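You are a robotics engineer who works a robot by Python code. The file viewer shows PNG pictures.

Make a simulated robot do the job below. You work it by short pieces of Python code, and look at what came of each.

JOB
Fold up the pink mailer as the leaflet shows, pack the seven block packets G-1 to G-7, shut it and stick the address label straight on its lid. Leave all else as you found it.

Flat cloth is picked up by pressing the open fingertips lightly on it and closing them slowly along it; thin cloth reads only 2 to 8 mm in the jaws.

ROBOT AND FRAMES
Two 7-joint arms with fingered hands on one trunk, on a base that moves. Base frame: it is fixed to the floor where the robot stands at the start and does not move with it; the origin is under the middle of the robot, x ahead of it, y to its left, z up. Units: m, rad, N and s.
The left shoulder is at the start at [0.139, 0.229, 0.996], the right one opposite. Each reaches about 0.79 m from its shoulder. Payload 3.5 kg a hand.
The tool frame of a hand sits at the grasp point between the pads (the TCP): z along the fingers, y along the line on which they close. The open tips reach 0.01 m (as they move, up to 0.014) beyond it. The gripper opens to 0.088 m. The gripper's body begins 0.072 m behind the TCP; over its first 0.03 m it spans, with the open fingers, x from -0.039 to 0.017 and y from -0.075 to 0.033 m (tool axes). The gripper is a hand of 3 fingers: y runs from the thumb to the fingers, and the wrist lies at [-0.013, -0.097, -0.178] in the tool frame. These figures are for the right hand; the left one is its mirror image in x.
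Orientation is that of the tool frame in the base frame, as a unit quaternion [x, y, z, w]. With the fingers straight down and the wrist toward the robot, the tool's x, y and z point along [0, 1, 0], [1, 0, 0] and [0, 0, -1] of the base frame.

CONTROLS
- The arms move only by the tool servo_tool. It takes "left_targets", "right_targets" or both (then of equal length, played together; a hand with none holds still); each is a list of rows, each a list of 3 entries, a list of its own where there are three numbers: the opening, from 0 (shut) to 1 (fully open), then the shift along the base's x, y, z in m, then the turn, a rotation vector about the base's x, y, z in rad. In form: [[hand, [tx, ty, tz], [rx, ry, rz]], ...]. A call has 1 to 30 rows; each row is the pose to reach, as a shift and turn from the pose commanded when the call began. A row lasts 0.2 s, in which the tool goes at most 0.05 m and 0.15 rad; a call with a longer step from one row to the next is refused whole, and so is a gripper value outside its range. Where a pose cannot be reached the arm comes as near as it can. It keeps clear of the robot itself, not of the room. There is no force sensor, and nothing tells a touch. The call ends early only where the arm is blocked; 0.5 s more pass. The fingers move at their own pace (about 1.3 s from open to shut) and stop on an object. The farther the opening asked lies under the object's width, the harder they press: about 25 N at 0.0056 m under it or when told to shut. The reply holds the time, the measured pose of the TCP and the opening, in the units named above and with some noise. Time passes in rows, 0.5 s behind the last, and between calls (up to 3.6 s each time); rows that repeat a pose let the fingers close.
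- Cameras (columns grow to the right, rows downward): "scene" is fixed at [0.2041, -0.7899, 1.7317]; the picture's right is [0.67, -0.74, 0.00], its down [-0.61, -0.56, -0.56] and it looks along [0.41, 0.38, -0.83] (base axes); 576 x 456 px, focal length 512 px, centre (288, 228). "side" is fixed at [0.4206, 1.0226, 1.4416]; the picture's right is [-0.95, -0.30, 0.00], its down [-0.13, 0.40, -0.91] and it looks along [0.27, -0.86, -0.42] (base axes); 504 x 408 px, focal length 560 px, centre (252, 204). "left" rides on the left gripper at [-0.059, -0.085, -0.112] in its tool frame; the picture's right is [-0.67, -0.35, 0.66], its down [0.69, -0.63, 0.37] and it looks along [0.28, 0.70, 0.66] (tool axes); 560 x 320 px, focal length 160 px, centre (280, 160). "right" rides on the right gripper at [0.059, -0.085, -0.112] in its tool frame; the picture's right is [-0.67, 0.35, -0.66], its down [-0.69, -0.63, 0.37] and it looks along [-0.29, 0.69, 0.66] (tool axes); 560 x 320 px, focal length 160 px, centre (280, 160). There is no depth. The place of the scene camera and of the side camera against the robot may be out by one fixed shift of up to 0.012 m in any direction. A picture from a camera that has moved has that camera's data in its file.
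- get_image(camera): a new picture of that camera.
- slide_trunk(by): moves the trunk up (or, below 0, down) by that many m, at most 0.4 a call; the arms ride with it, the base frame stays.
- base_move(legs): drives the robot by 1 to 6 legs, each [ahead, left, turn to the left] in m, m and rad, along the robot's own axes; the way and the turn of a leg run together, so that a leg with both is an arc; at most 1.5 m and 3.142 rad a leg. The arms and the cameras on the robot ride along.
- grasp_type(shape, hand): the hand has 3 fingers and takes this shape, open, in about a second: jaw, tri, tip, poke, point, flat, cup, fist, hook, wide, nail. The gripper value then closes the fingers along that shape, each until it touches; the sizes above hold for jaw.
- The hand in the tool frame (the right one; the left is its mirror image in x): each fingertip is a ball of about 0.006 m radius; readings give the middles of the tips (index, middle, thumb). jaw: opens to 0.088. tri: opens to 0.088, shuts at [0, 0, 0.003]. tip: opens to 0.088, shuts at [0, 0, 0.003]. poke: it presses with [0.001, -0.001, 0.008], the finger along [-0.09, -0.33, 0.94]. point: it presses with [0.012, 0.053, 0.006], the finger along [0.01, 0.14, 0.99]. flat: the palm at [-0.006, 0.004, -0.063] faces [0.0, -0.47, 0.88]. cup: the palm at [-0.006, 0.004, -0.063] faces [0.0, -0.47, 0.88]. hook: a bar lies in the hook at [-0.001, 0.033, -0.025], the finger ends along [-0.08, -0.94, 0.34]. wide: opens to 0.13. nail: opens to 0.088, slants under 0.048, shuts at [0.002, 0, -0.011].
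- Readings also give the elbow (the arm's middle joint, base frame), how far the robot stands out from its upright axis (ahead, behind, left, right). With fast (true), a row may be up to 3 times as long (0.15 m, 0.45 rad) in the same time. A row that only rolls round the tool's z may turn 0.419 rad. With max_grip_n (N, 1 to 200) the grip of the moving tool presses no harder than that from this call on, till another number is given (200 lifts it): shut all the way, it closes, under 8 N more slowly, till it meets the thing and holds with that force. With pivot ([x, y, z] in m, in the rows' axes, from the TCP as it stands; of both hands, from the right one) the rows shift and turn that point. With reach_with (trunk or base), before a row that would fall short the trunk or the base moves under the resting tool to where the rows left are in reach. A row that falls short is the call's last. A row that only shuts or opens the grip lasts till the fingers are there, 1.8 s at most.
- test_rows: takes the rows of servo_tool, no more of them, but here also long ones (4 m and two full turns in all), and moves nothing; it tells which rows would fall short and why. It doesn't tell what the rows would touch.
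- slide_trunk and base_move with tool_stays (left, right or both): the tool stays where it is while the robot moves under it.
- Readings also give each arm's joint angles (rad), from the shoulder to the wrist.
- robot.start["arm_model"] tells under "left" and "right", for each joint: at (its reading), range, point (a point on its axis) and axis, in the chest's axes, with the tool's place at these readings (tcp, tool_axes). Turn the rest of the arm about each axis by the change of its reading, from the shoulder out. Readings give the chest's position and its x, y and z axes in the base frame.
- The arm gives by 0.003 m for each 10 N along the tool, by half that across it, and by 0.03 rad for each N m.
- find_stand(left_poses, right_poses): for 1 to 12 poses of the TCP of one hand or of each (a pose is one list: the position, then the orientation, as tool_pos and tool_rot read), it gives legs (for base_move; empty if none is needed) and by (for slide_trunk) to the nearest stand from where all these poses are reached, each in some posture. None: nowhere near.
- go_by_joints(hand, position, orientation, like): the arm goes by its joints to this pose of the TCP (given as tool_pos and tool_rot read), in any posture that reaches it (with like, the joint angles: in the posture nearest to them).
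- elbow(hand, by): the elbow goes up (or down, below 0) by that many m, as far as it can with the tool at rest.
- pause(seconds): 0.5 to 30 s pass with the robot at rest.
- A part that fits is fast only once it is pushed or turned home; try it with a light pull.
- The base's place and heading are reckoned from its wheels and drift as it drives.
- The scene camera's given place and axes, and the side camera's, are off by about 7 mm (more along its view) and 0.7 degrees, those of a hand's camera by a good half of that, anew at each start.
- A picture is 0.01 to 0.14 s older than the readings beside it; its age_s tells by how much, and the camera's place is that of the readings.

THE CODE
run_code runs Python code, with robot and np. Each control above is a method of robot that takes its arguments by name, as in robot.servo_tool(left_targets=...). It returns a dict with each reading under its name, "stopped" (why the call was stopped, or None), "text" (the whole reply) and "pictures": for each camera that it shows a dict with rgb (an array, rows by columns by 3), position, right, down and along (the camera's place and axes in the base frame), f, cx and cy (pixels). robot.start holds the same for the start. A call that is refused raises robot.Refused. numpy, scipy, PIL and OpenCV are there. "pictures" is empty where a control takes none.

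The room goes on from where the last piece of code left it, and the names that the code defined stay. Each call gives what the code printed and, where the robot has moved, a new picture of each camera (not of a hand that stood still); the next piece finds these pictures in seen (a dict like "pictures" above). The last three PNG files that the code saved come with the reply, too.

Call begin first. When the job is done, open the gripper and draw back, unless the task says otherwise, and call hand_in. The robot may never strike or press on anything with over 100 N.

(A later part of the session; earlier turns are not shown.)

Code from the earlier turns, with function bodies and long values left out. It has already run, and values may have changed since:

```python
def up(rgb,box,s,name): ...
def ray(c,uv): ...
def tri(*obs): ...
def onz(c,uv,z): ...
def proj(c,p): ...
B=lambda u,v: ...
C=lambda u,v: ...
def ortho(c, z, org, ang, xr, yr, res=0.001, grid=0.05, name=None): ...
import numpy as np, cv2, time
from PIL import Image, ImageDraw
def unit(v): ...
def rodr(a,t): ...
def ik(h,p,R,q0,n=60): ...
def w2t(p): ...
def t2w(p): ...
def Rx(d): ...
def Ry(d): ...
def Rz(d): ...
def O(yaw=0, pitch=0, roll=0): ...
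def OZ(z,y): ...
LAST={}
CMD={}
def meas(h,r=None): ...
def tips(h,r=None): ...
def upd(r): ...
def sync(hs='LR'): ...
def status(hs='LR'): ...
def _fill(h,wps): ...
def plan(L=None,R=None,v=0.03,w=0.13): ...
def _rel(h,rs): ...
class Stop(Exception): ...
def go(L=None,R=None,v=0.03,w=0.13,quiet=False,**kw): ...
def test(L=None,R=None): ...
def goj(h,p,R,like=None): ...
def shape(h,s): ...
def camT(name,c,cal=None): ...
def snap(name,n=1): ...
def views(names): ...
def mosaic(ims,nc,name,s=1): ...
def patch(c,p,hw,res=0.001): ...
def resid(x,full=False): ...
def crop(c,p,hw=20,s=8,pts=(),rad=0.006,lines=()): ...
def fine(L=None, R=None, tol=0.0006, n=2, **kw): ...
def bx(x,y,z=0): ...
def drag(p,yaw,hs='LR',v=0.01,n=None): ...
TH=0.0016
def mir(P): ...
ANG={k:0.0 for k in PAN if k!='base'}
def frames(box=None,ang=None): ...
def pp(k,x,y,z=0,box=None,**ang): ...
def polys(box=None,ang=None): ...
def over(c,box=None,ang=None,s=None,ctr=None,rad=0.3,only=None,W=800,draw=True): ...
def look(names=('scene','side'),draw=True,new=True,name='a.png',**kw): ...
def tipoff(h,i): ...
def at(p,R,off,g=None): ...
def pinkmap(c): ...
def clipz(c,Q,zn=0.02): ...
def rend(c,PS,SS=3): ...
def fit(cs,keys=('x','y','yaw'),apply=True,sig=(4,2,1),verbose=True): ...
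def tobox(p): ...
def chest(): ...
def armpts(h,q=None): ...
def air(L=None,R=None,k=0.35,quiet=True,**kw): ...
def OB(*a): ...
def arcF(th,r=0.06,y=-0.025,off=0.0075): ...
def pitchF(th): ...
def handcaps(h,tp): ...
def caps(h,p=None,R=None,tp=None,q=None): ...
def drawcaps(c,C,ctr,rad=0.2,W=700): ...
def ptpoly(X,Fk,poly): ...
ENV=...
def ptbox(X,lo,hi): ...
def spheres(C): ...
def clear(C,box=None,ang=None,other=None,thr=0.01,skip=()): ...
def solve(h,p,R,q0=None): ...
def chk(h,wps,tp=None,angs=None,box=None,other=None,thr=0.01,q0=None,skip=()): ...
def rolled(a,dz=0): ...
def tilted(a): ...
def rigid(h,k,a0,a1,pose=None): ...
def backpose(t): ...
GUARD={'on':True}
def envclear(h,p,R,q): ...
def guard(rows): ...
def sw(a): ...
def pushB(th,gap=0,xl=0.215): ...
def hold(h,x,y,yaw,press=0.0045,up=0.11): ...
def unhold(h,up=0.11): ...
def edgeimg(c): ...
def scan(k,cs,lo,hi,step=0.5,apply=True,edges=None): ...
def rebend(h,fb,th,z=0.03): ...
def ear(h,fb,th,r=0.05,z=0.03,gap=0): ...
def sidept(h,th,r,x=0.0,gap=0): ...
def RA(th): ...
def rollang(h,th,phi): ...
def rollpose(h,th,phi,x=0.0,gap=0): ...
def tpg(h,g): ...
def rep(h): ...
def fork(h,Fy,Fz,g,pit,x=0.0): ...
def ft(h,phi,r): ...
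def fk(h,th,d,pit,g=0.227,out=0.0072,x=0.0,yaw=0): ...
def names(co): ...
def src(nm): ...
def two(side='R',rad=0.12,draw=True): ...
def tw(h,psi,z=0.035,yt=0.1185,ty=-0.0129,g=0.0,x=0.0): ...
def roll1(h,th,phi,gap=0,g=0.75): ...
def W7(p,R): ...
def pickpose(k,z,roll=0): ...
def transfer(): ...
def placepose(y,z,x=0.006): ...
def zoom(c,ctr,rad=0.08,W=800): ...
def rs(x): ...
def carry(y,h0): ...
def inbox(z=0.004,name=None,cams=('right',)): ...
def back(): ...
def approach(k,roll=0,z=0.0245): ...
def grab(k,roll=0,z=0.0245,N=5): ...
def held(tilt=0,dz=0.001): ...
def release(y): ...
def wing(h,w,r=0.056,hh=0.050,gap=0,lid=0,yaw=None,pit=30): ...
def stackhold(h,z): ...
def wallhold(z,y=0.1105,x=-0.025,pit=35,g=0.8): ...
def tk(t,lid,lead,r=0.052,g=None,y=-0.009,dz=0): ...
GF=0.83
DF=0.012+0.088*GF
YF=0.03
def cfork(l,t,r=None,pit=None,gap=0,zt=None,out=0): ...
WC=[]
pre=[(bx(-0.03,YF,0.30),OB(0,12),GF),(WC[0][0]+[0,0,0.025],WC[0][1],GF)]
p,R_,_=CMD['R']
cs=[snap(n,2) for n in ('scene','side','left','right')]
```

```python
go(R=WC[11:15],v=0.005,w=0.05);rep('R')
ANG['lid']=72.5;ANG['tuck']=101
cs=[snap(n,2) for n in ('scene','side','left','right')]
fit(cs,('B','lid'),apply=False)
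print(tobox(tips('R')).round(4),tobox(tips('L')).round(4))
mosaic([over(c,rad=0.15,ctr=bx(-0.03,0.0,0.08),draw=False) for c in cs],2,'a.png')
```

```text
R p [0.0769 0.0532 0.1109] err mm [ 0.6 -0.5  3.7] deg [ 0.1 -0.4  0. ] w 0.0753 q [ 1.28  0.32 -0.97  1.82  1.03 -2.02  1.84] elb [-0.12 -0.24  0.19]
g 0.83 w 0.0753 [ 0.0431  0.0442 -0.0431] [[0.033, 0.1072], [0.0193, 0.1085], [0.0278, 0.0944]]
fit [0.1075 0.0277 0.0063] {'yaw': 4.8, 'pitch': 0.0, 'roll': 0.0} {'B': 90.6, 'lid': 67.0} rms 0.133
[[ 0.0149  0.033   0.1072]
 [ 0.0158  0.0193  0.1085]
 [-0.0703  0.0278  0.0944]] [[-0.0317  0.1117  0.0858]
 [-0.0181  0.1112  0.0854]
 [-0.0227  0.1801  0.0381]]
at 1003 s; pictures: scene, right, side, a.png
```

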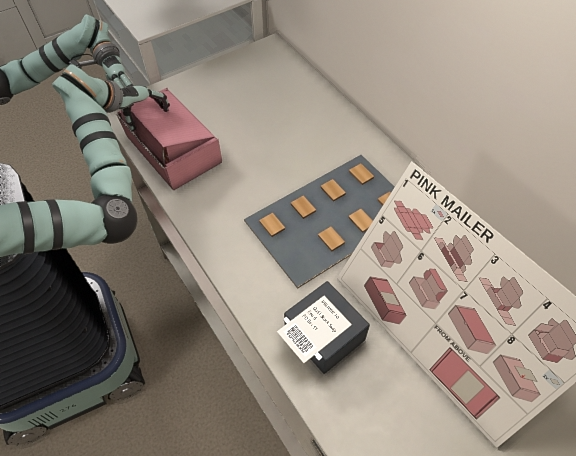

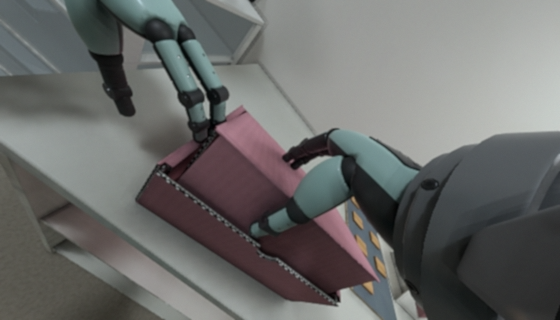

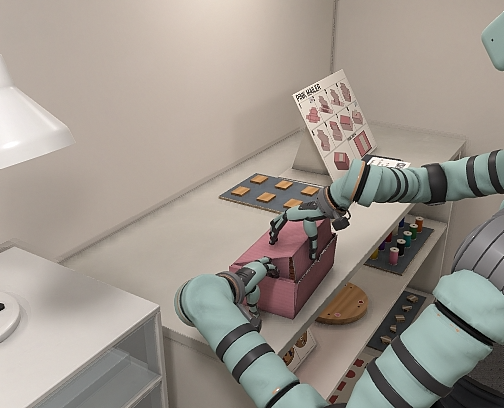

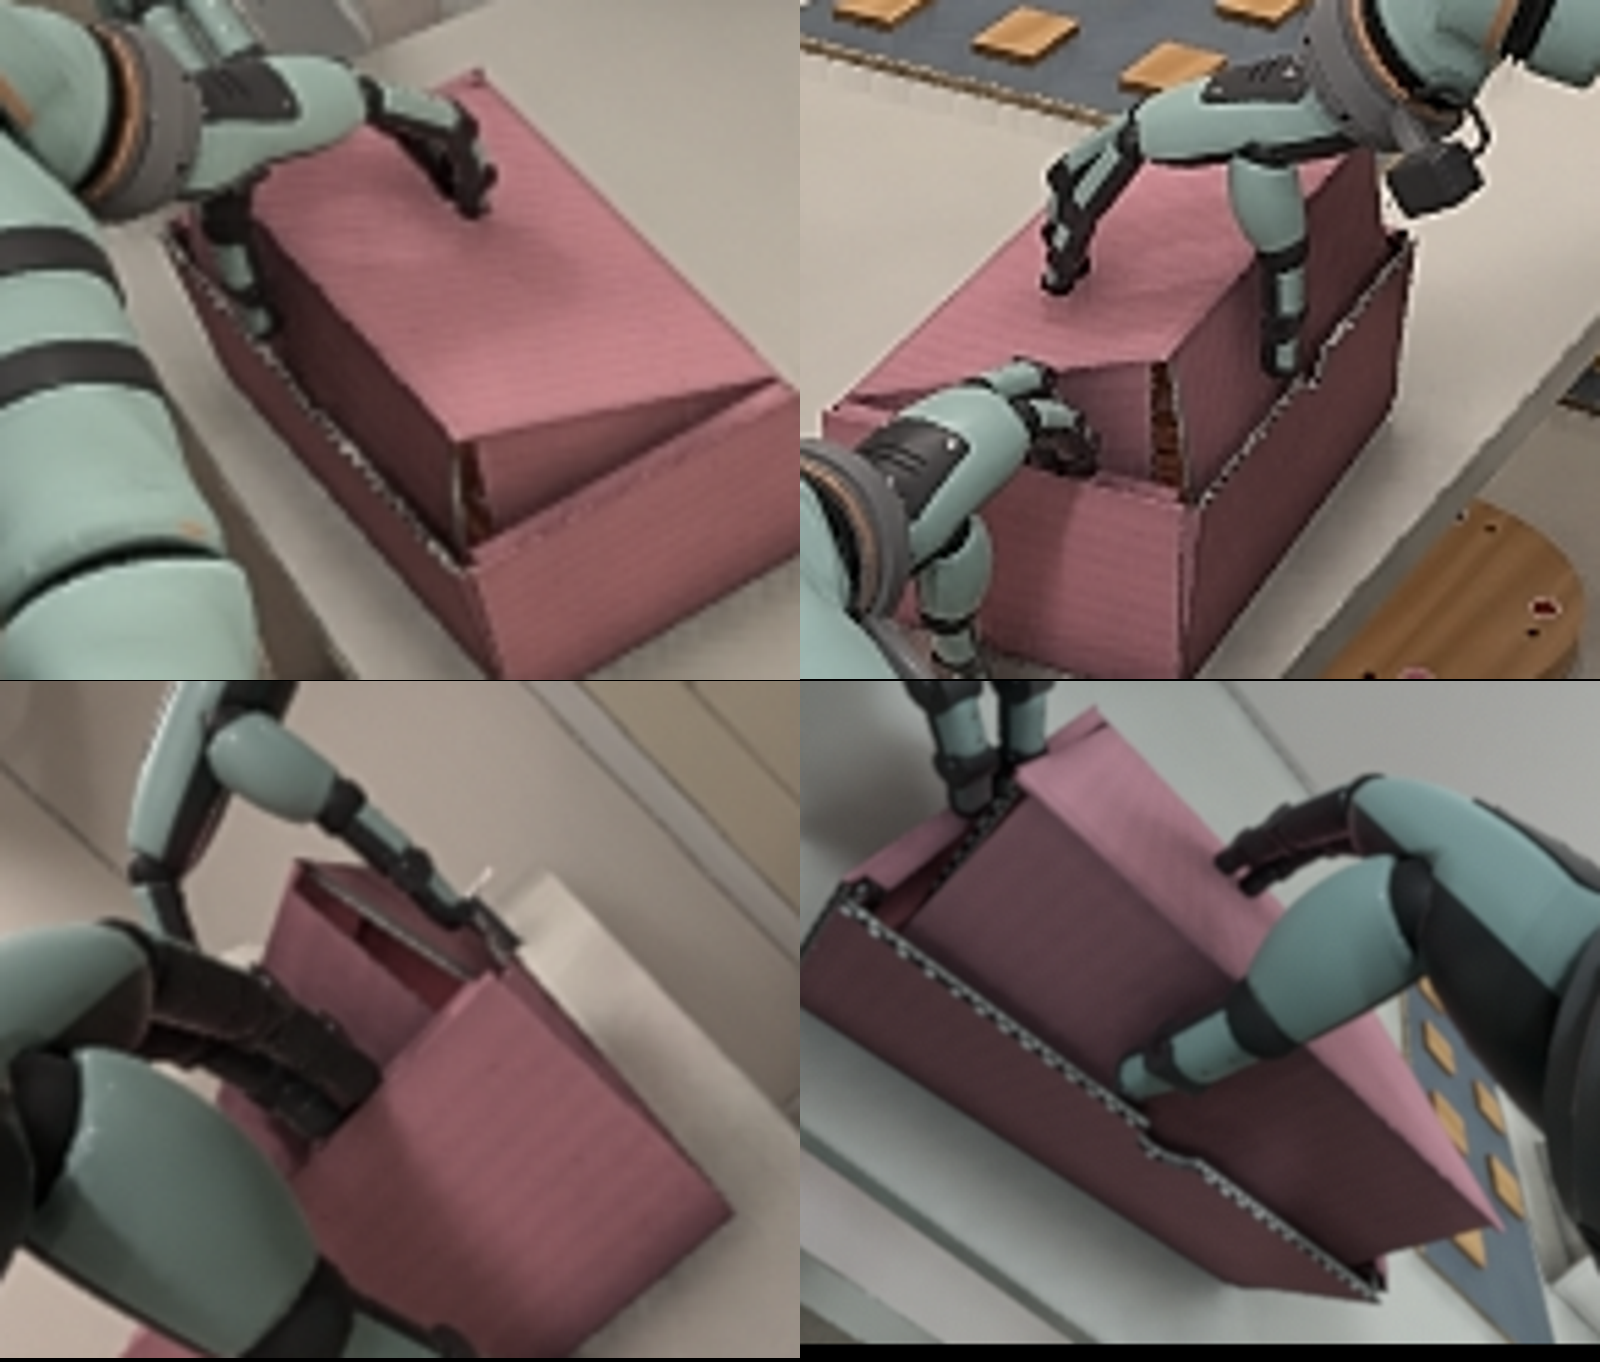

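```python
def lidf(x,z,pit=9,y=YF): return at(bx(x,y,z),OB(0,pit),[0,DF/2,0.0025],GF)
go(R=[lidf(0.008,0.1065,10),lidf(-0.002,0.109,11),lidf(-0.015,0.107,10)],v=0.004,w=0.05);print(tobox(tips('R')).round(4))
go(R=[lidf(-0.025,0.099,9)],v=0.004,w=0.05);print(tobox(tips('R')).round(4))
ANG['B']=90;ANG['lid']=82;ANG['tuck']=96
cs=[snap(n,1) for n in ('scene','side','left','right')]
mosaic([over(c,rad=0.15,ctr=bx(-0.03,0.0,0.08),draw=False) for c in cs],2,'a.png')
```

```text
R p [0.0486 0.0529 0.1092] err mm [0.7 0.2 0.8] deg [-0.  -0.  -0.3] w 0.0736 q [ 1.24  0.33 -0.99  1.93  1.06 -2.14  1.95] elb [-0.12 -0.24  0.18]
[[-0.0152  0.0342  0.1055]
 [-0.0145  0.0203  0.1074]
 [-0.0984  0.03    0.0921]]
R p [0.0391 0.0511 0.1013] err mm [ 1.3 -0.7  0.2] deg [ 0.  -0.  -0.1] w 0.0731 q [ 1.22  0.33 -1.    1.96  1.06 -2.15  1.96] elb [-0.12 -0.24  0.17]
[[-0.025   0.0345  0.0988]
 [-0.0239  0.0195  0.0988]
 [-0.1082  0.0288  0.0849]]
at 1007 s; pictures: scene, right, side, a.png
```

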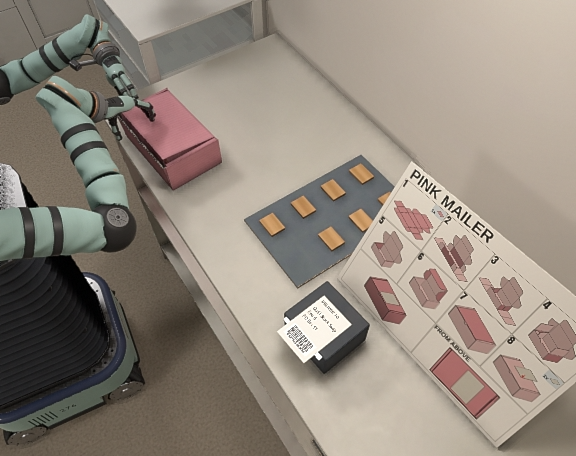

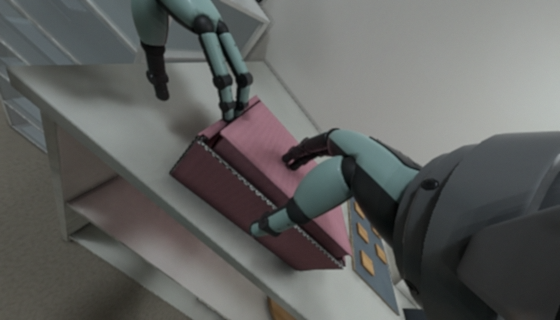

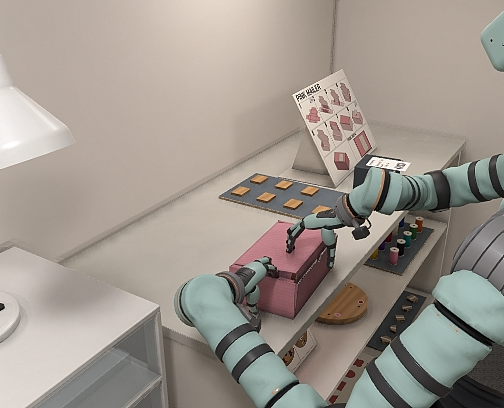

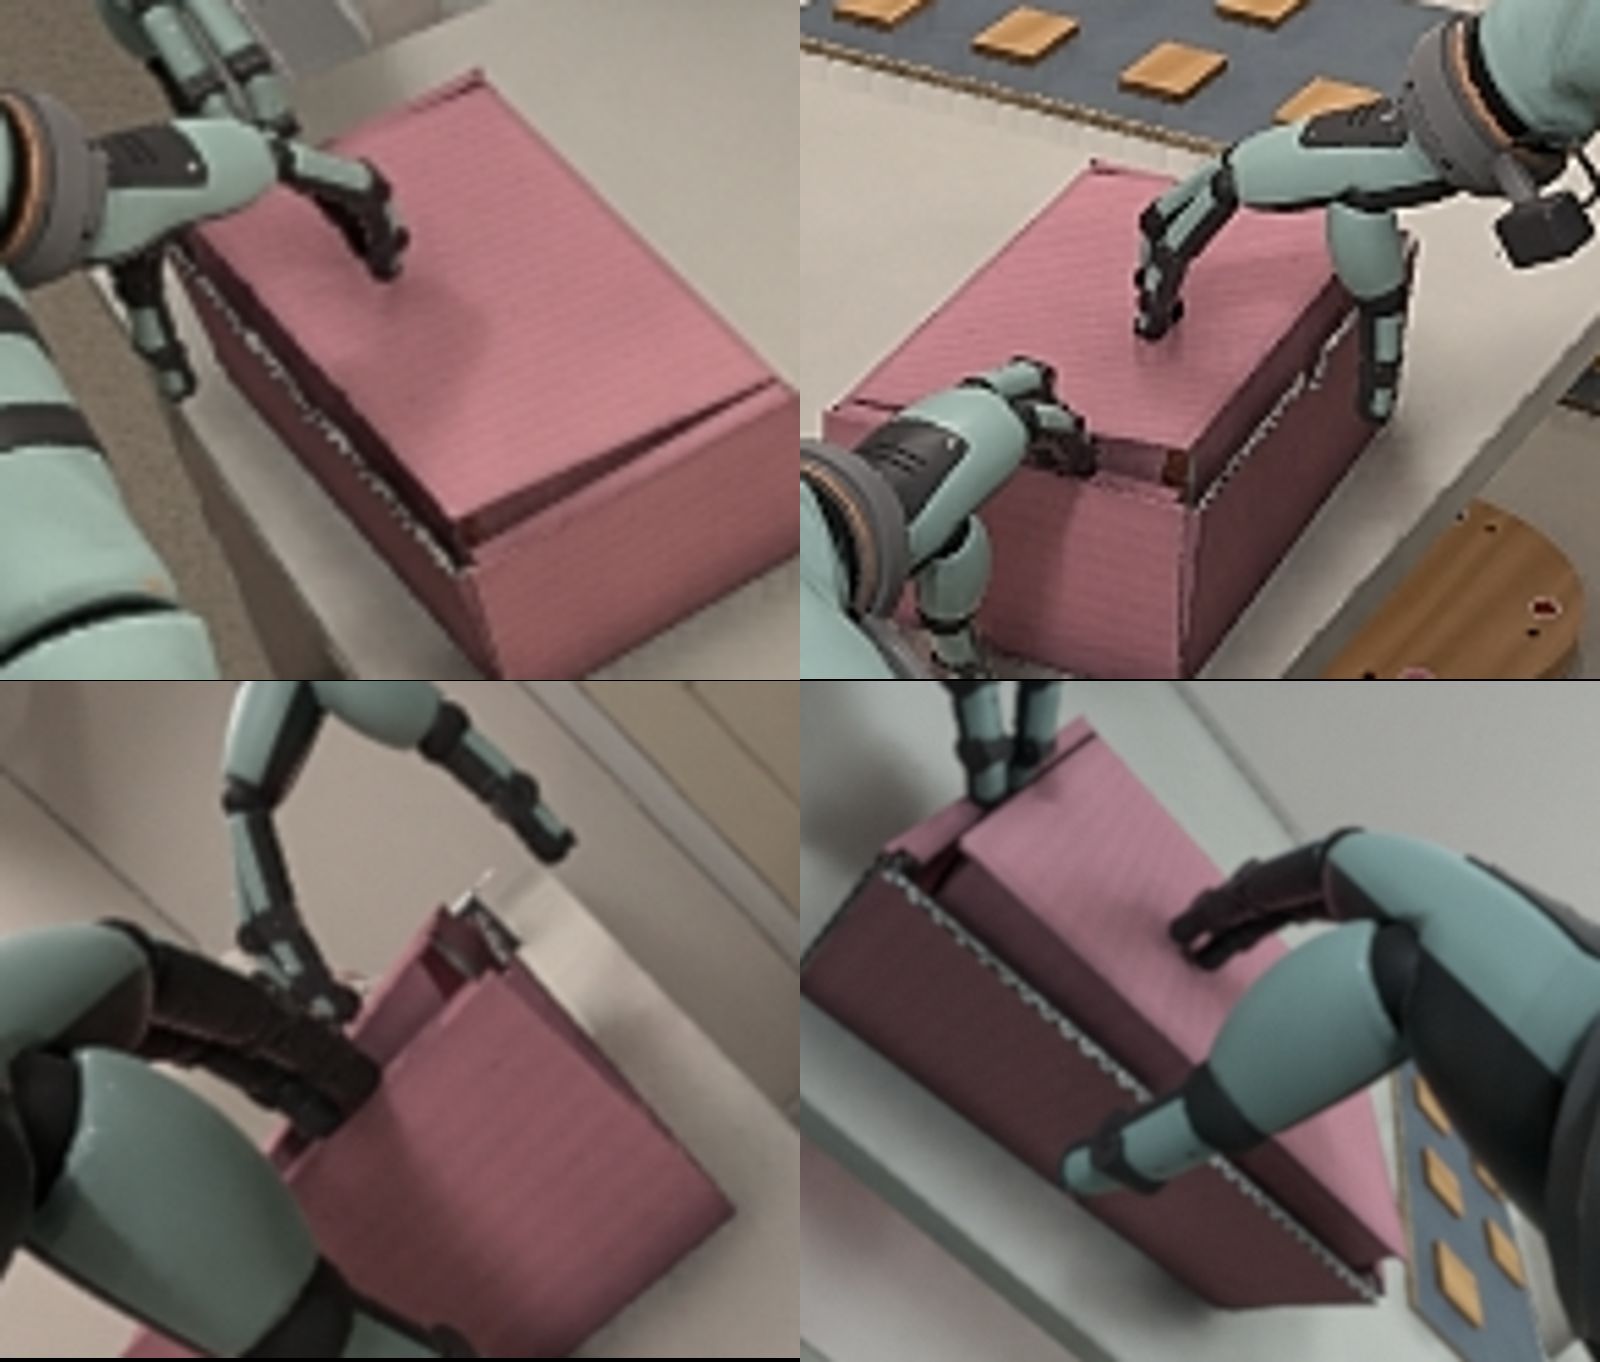

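```python
for x_,z_ in ((-0.032,0.091),(-0.034,0.087),(-0.034,0.084),(-0.034,0.081)):
    go(R=[lidf(x_,z_,9)],v=0.003,w=0.05);print(z_,tobox(tips('R'))[:2].round(4).tolist())
    if tobox(tips('R'))[:2,2].mean()-z_>0.0045: break
cs=[snap(n,1) for n in ('scene','side','left','right')]
mosaic([over(c,rad=0.15,ctr=bx(-0.03,0.0,0.08),draw=False) for c in cs],2,'a.png')
```

```text
R p [0.0316 0.0503 0.0933] err mm [ 0.7 -0.9  0.2] deg [ 0.  -0.  -0.1] w 0.0744 q [ 1.2   0.33 -1.01  1.97  1.05 -2.16  1.98] elb [-0.13 -0.25  0.17]
0.091 [[-0.0326, 0.0343, 0.0908], [-0.0297, 0.0202, 0.0905]]
R p [0.0311 0.0503 0.0899] err mm [ 2.2 -0.8  0.8] deg [ 0.  -0.  -0.1] w 0.0735 q [ 1.19  0.33 -1.02  1.98  1.04 -2.16  1.98] elb [-0.13 -0.24  0.16]
0.087 [[-0.0331, 0.0343, 0.0874], [-0.0322, 0.0195, 0.0872]]
R p [0.0305 0.0515 0.0876] err mm [1.6 0.4 1.5] deg [ 0.  -0.  -0.1] w 0.0734 q [ 1.19  0.33 -1.02  1.97  1.03 -2.15  1.98] elb [-0.13 -0.24  0.16]
0.084 [[-0.0336, 0.0356, 0.0851], [-0.0327, 0.0208, 0.0849]]
R p [0.0287 0.0497 0.087 ] err mm [-0.1 -1.4  3.9] deg [ 0.2 -0.4 -0.1] w 0.0735 q [ 1.18  0.33 -1.03  1.98  1.01 -2.14  1.98] elb [-0.13 -0.25  0.16]
0.081 [[-0.0355, 0.0339, 0.0848], [-0.0339, 0.0193, 0.0848]]
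at 1011 s; pictures: scene, right, side, a.png
```

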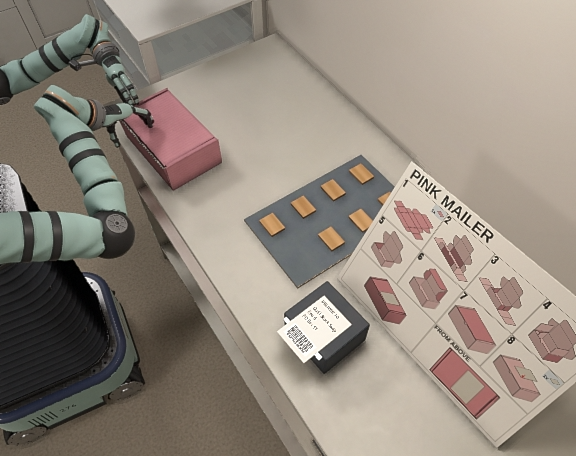

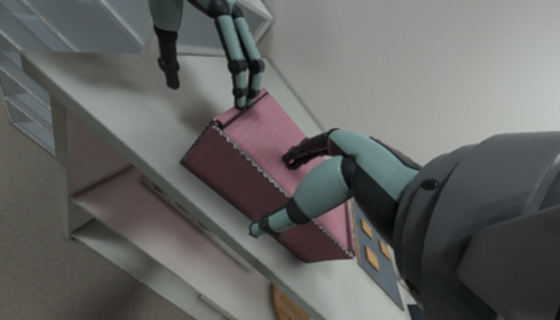

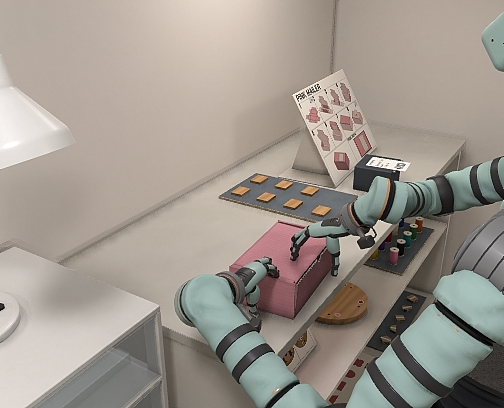

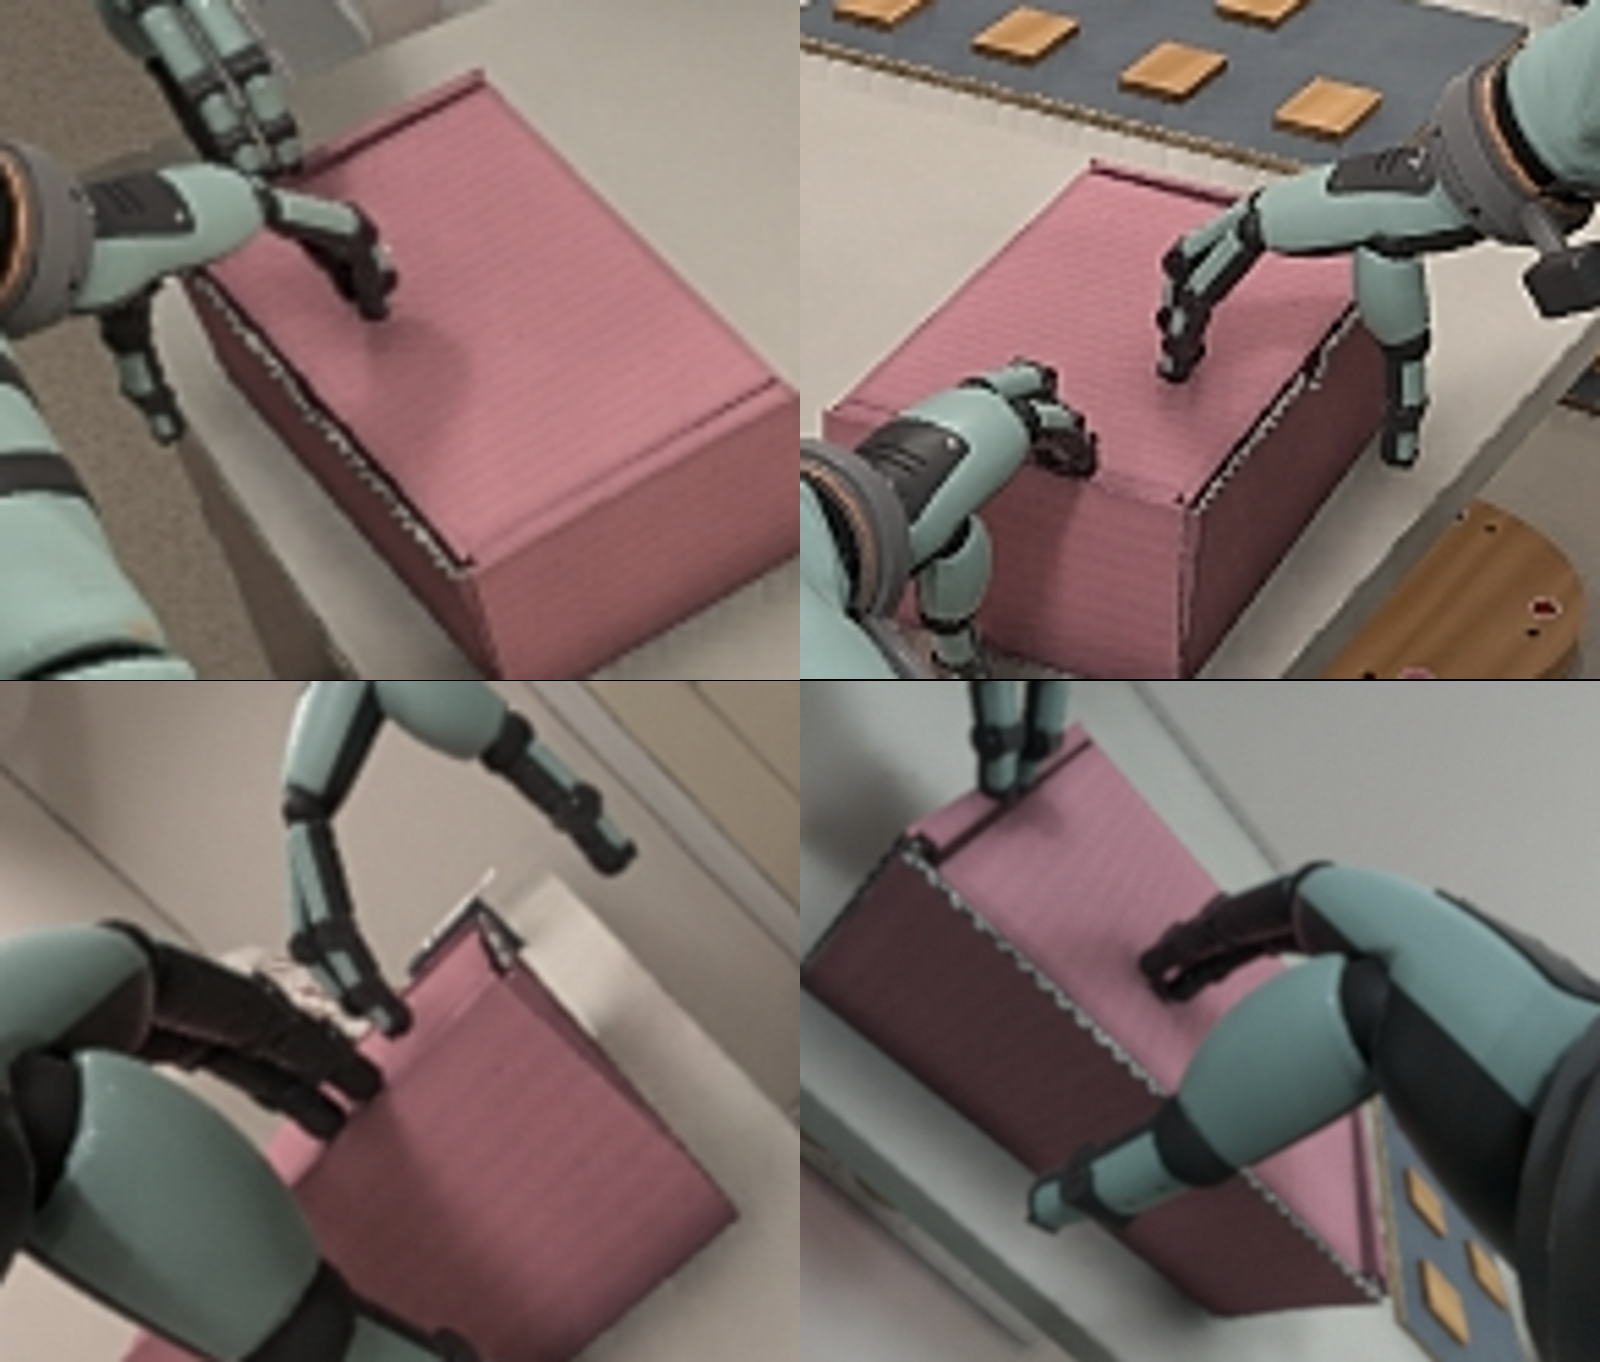

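```python
upd(robot.pause(seconds=8))
go(R=[lidf(-0.034,0.095,9)],v=0.003,quiet=True)
go(R=[lidf(-0.04,0.13,9)],v=0.01,quiet=True)
go(L=[wallhold(0.097,0.113)],v=0.004,quiet=True)
go(L=[wallhold(0.125,0.15),wallhold(0.13,0.19)],v=0.02,quiet=True)
go(R=[(bx(-0.06,-0.10,0.17),OB(25,9),1.0)],quiet=True)
ANG['lid']=89;ANG['tuck']=91
cs=[snap(n,3) for n in ('scene','side','left','right')]
mosaic([over(c,rad=0.15,ctr=bx(-0.01,0.0,0.06),draw=False) for c in cs],2,'a.png')
```

```text
at 1026 s; pictures: scene, right, left, side, a.png
```

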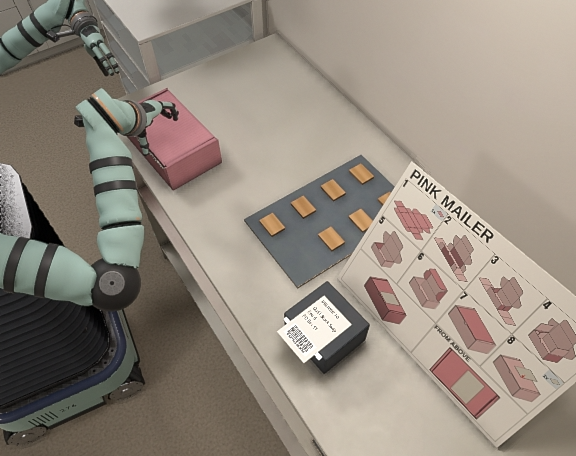

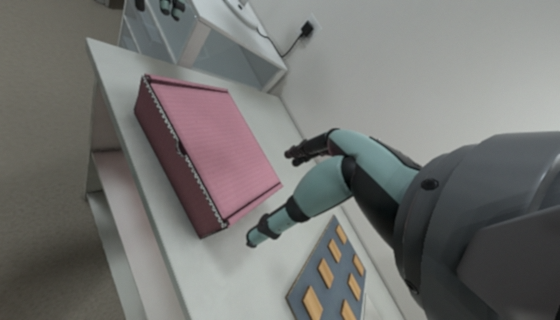

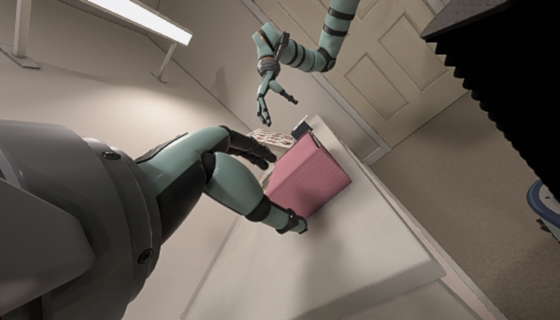

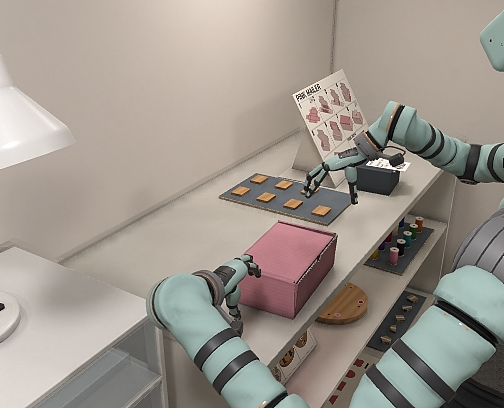

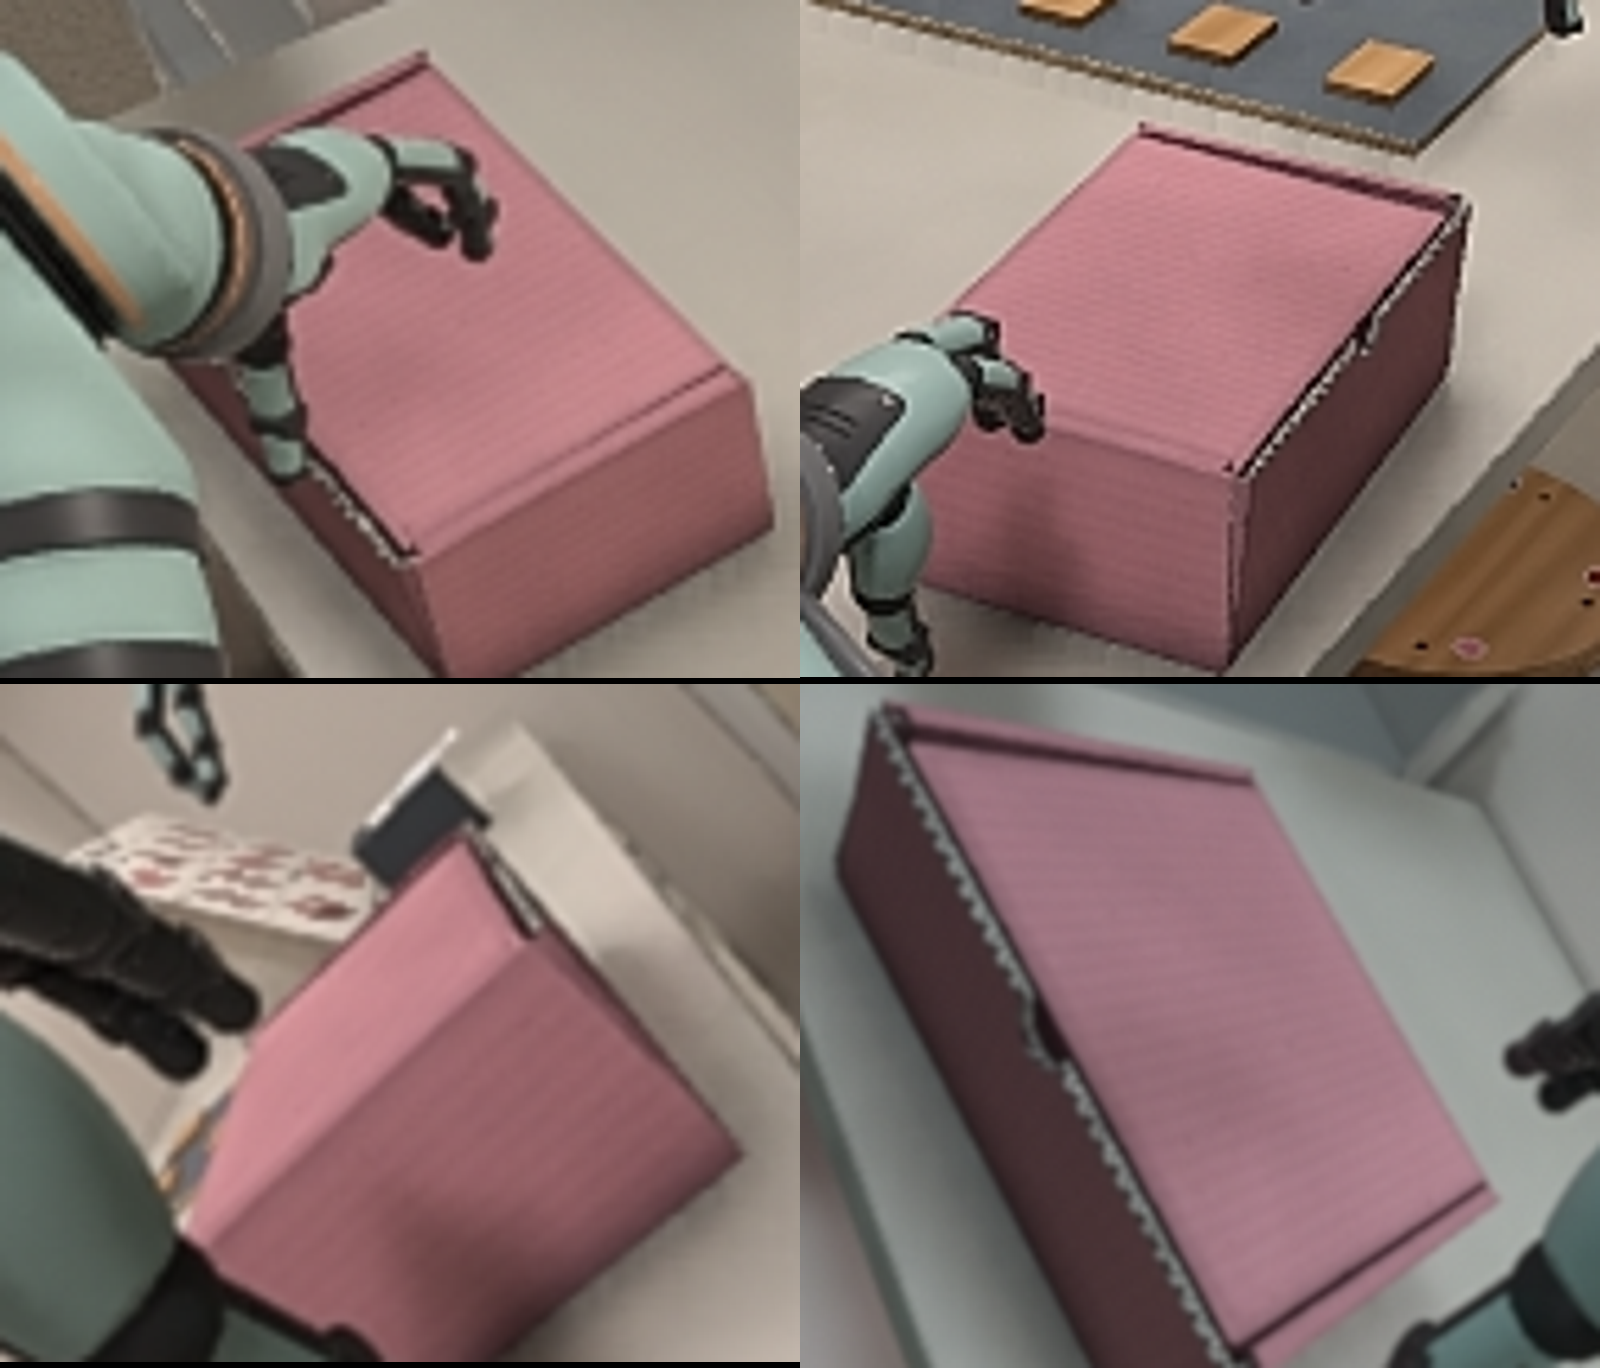

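```python
print(status())
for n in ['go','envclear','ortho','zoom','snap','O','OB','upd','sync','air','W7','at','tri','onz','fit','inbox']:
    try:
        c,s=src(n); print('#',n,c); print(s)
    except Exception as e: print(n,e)
print(ENV, GUARD)
```

```text
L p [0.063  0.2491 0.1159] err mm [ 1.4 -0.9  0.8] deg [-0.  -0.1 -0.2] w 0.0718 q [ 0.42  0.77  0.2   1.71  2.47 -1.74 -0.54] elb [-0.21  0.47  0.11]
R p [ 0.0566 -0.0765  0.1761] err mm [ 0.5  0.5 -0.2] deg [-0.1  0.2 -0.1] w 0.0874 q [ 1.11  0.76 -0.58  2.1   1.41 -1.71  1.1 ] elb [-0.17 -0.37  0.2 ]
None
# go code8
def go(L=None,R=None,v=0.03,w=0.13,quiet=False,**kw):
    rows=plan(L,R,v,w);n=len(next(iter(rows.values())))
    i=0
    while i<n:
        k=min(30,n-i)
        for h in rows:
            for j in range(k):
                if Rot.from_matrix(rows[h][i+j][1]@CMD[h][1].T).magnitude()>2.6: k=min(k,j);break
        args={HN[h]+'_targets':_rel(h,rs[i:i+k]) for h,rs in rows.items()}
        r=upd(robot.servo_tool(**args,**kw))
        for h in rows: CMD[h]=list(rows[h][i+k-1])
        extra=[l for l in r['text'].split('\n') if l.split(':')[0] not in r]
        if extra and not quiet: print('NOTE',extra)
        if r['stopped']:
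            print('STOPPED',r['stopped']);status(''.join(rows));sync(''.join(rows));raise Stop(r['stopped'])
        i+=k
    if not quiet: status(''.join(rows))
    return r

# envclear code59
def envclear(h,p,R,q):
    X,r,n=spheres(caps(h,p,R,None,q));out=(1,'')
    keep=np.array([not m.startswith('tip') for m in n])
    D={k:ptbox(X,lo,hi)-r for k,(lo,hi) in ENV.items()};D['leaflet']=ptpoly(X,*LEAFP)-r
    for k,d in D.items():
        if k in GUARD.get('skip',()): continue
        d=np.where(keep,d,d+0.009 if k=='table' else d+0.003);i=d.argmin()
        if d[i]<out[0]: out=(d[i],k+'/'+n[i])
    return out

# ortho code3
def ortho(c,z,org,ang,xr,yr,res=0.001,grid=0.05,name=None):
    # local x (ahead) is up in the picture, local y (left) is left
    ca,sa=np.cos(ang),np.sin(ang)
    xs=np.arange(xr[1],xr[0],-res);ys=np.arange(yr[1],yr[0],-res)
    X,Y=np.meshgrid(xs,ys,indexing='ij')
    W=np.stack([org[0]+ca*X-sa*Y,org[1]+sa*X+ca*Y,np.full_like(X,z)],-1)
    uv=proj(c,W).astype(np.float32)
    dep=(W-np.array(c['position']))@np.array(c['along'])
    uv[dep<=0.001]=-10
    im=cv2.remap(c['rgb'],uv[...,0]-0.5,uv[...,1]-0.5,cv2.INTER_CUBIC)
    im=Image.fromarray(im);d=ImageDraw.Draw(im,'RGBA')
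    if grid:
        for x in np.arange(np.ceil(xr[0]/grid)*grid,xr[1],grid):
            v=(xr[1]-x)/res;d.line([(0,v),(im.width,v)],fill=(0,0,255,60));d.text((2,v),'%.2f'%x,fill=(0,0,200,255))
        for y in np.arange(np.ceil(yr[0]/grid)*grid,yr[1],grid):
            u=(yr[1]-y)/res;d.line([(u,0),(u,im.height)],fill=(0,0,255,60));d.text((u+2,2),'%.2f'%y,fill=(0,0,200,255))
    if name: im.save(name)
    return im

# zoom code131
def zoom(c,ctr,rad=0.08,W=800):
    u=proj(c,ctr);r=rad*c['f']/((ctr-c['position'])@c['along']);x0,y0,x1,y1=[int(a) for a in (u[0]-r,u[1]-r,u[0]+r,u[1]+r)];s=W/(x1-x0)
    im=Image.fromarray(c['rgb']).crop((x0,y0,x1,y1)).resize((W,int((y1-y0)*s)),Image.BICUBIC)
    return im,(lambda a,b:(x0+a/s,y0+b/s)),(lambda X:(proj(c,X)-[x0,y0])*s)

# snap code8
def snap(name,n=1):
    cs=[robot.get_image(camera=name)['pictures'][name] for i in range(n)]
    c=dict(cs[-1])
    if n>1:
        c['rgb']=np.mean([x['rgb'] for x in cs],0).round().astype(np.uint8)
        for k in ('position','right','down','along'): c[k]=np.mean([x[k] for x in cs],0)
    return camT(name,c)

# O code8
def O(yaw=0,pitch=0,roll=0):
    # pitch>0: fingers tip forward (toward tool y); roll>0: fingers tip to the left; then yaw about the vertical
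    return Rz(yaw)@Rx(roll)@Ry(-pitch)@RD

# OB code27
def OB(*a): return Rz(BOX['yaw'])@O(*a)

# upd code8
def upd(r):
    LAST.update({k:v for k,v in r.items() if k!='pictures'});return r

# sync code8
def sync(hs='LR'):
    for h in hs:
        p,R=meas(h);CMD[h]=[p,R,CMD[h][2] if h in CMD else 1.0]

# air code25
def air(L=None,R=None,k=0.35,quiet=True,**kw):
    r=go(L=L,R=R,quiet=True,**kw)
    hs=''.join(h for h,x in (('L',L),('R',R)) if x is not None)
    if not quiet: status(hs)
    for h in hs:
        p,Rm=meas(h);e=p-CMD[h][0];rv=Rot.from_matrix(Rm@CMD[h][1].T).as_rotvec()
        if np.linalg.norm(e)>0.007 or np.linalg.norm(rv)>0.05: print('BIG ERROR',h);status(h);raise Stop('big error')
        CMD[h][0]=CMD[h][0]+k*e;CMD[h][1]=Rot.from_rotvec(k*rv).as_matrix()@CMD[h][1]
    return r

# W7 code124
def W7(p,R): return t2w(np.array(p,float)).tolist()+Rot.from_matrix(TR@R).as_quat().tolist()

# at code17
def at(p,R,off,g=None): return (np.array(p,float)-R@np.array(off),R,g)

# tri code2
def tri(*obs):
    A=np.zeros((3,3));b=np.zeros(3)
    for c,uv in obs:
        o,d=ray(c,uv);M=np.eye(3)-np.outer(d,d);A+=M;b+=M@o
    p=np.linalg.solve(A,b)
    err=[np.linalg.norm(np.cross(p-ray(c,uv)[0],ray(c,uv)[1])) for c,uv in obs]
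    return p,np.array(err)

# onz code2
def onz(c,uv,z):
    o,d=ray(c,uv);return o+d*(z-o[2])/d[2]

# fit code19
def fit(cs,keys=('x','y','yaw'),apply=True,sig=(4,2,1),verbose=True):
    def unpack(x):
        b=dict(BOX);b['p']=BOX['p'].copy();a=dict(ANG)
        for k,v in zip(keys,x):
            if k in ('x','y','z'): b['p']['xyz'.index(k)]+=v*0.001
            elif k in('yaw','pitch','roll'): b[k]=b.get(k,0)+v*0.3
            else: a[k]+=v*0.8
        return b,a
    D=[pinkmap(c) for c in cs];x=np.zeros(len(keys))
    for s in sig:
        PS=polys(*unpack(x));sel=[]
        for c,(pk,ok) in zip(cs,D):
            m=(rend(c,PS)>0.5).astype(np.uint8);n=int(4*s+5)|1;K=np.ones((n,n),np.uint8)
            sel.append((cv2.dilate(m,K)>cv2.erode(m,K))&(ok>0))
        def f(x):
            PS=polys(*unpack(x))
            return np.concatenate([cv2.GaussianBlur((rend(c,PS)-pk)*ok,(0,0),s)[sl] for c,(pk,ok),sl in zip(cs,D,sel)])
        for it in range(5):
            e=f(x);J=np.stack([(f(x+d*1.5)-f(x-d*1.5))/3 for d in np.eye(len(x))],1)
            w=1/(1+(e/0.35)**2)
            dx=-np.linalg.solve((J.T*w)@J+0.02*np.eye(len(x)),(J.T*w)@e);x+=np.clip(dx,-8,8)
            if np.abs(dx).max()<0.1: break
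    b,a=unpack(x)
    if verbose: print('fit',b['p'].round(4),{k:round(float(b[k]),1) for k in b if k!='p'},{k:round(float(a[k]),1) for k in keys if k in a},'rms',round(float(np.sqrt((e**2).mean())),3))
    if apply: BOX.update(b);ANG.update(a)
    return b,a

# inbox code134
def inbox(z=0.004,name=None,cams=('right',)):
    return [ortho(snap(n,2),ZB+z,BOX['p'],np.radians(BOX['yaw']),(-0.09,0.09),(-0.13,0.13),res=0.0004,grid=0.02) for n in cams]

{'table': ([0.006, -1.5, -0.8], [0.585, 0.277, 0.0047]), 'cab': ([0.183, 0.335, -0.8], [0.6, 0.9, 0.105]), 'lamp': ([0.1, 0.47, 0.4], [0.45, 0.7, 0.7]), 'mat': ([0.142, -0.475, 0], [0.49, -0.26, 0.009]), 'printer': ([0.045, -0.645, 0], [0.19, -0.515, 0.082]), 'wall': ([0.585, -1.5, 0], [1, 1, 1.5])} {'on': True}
at 1026 s; pictures: none, as the robot has not moved
```

```python
sc=snap('scene',6); sd=snap('side',6)
Image.fromarray(sc['rgb']).resize((1152,912),Image.BICUBIC).save('a.png')
Image.fromarray(sd['rgb']).resize((1008,816),Image.BICUBIC).save('b.png')
i1,_,_=zoom(sc,np.array([0.11,-0.58,0.07]),0.13,800)
i2,_,_=zoom(sd,np.array([0.11,-0.58,0.07]),0.13,800)
mosaic([i1,i2],2,'c.png')
print(sc['position'],sd['position'])
```

```text
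[-0.1381 -0.8723  0.9595] [-0.3727  0.924   0.6688]
at 1026 s; pictures: a.png, b.png, c.png
```

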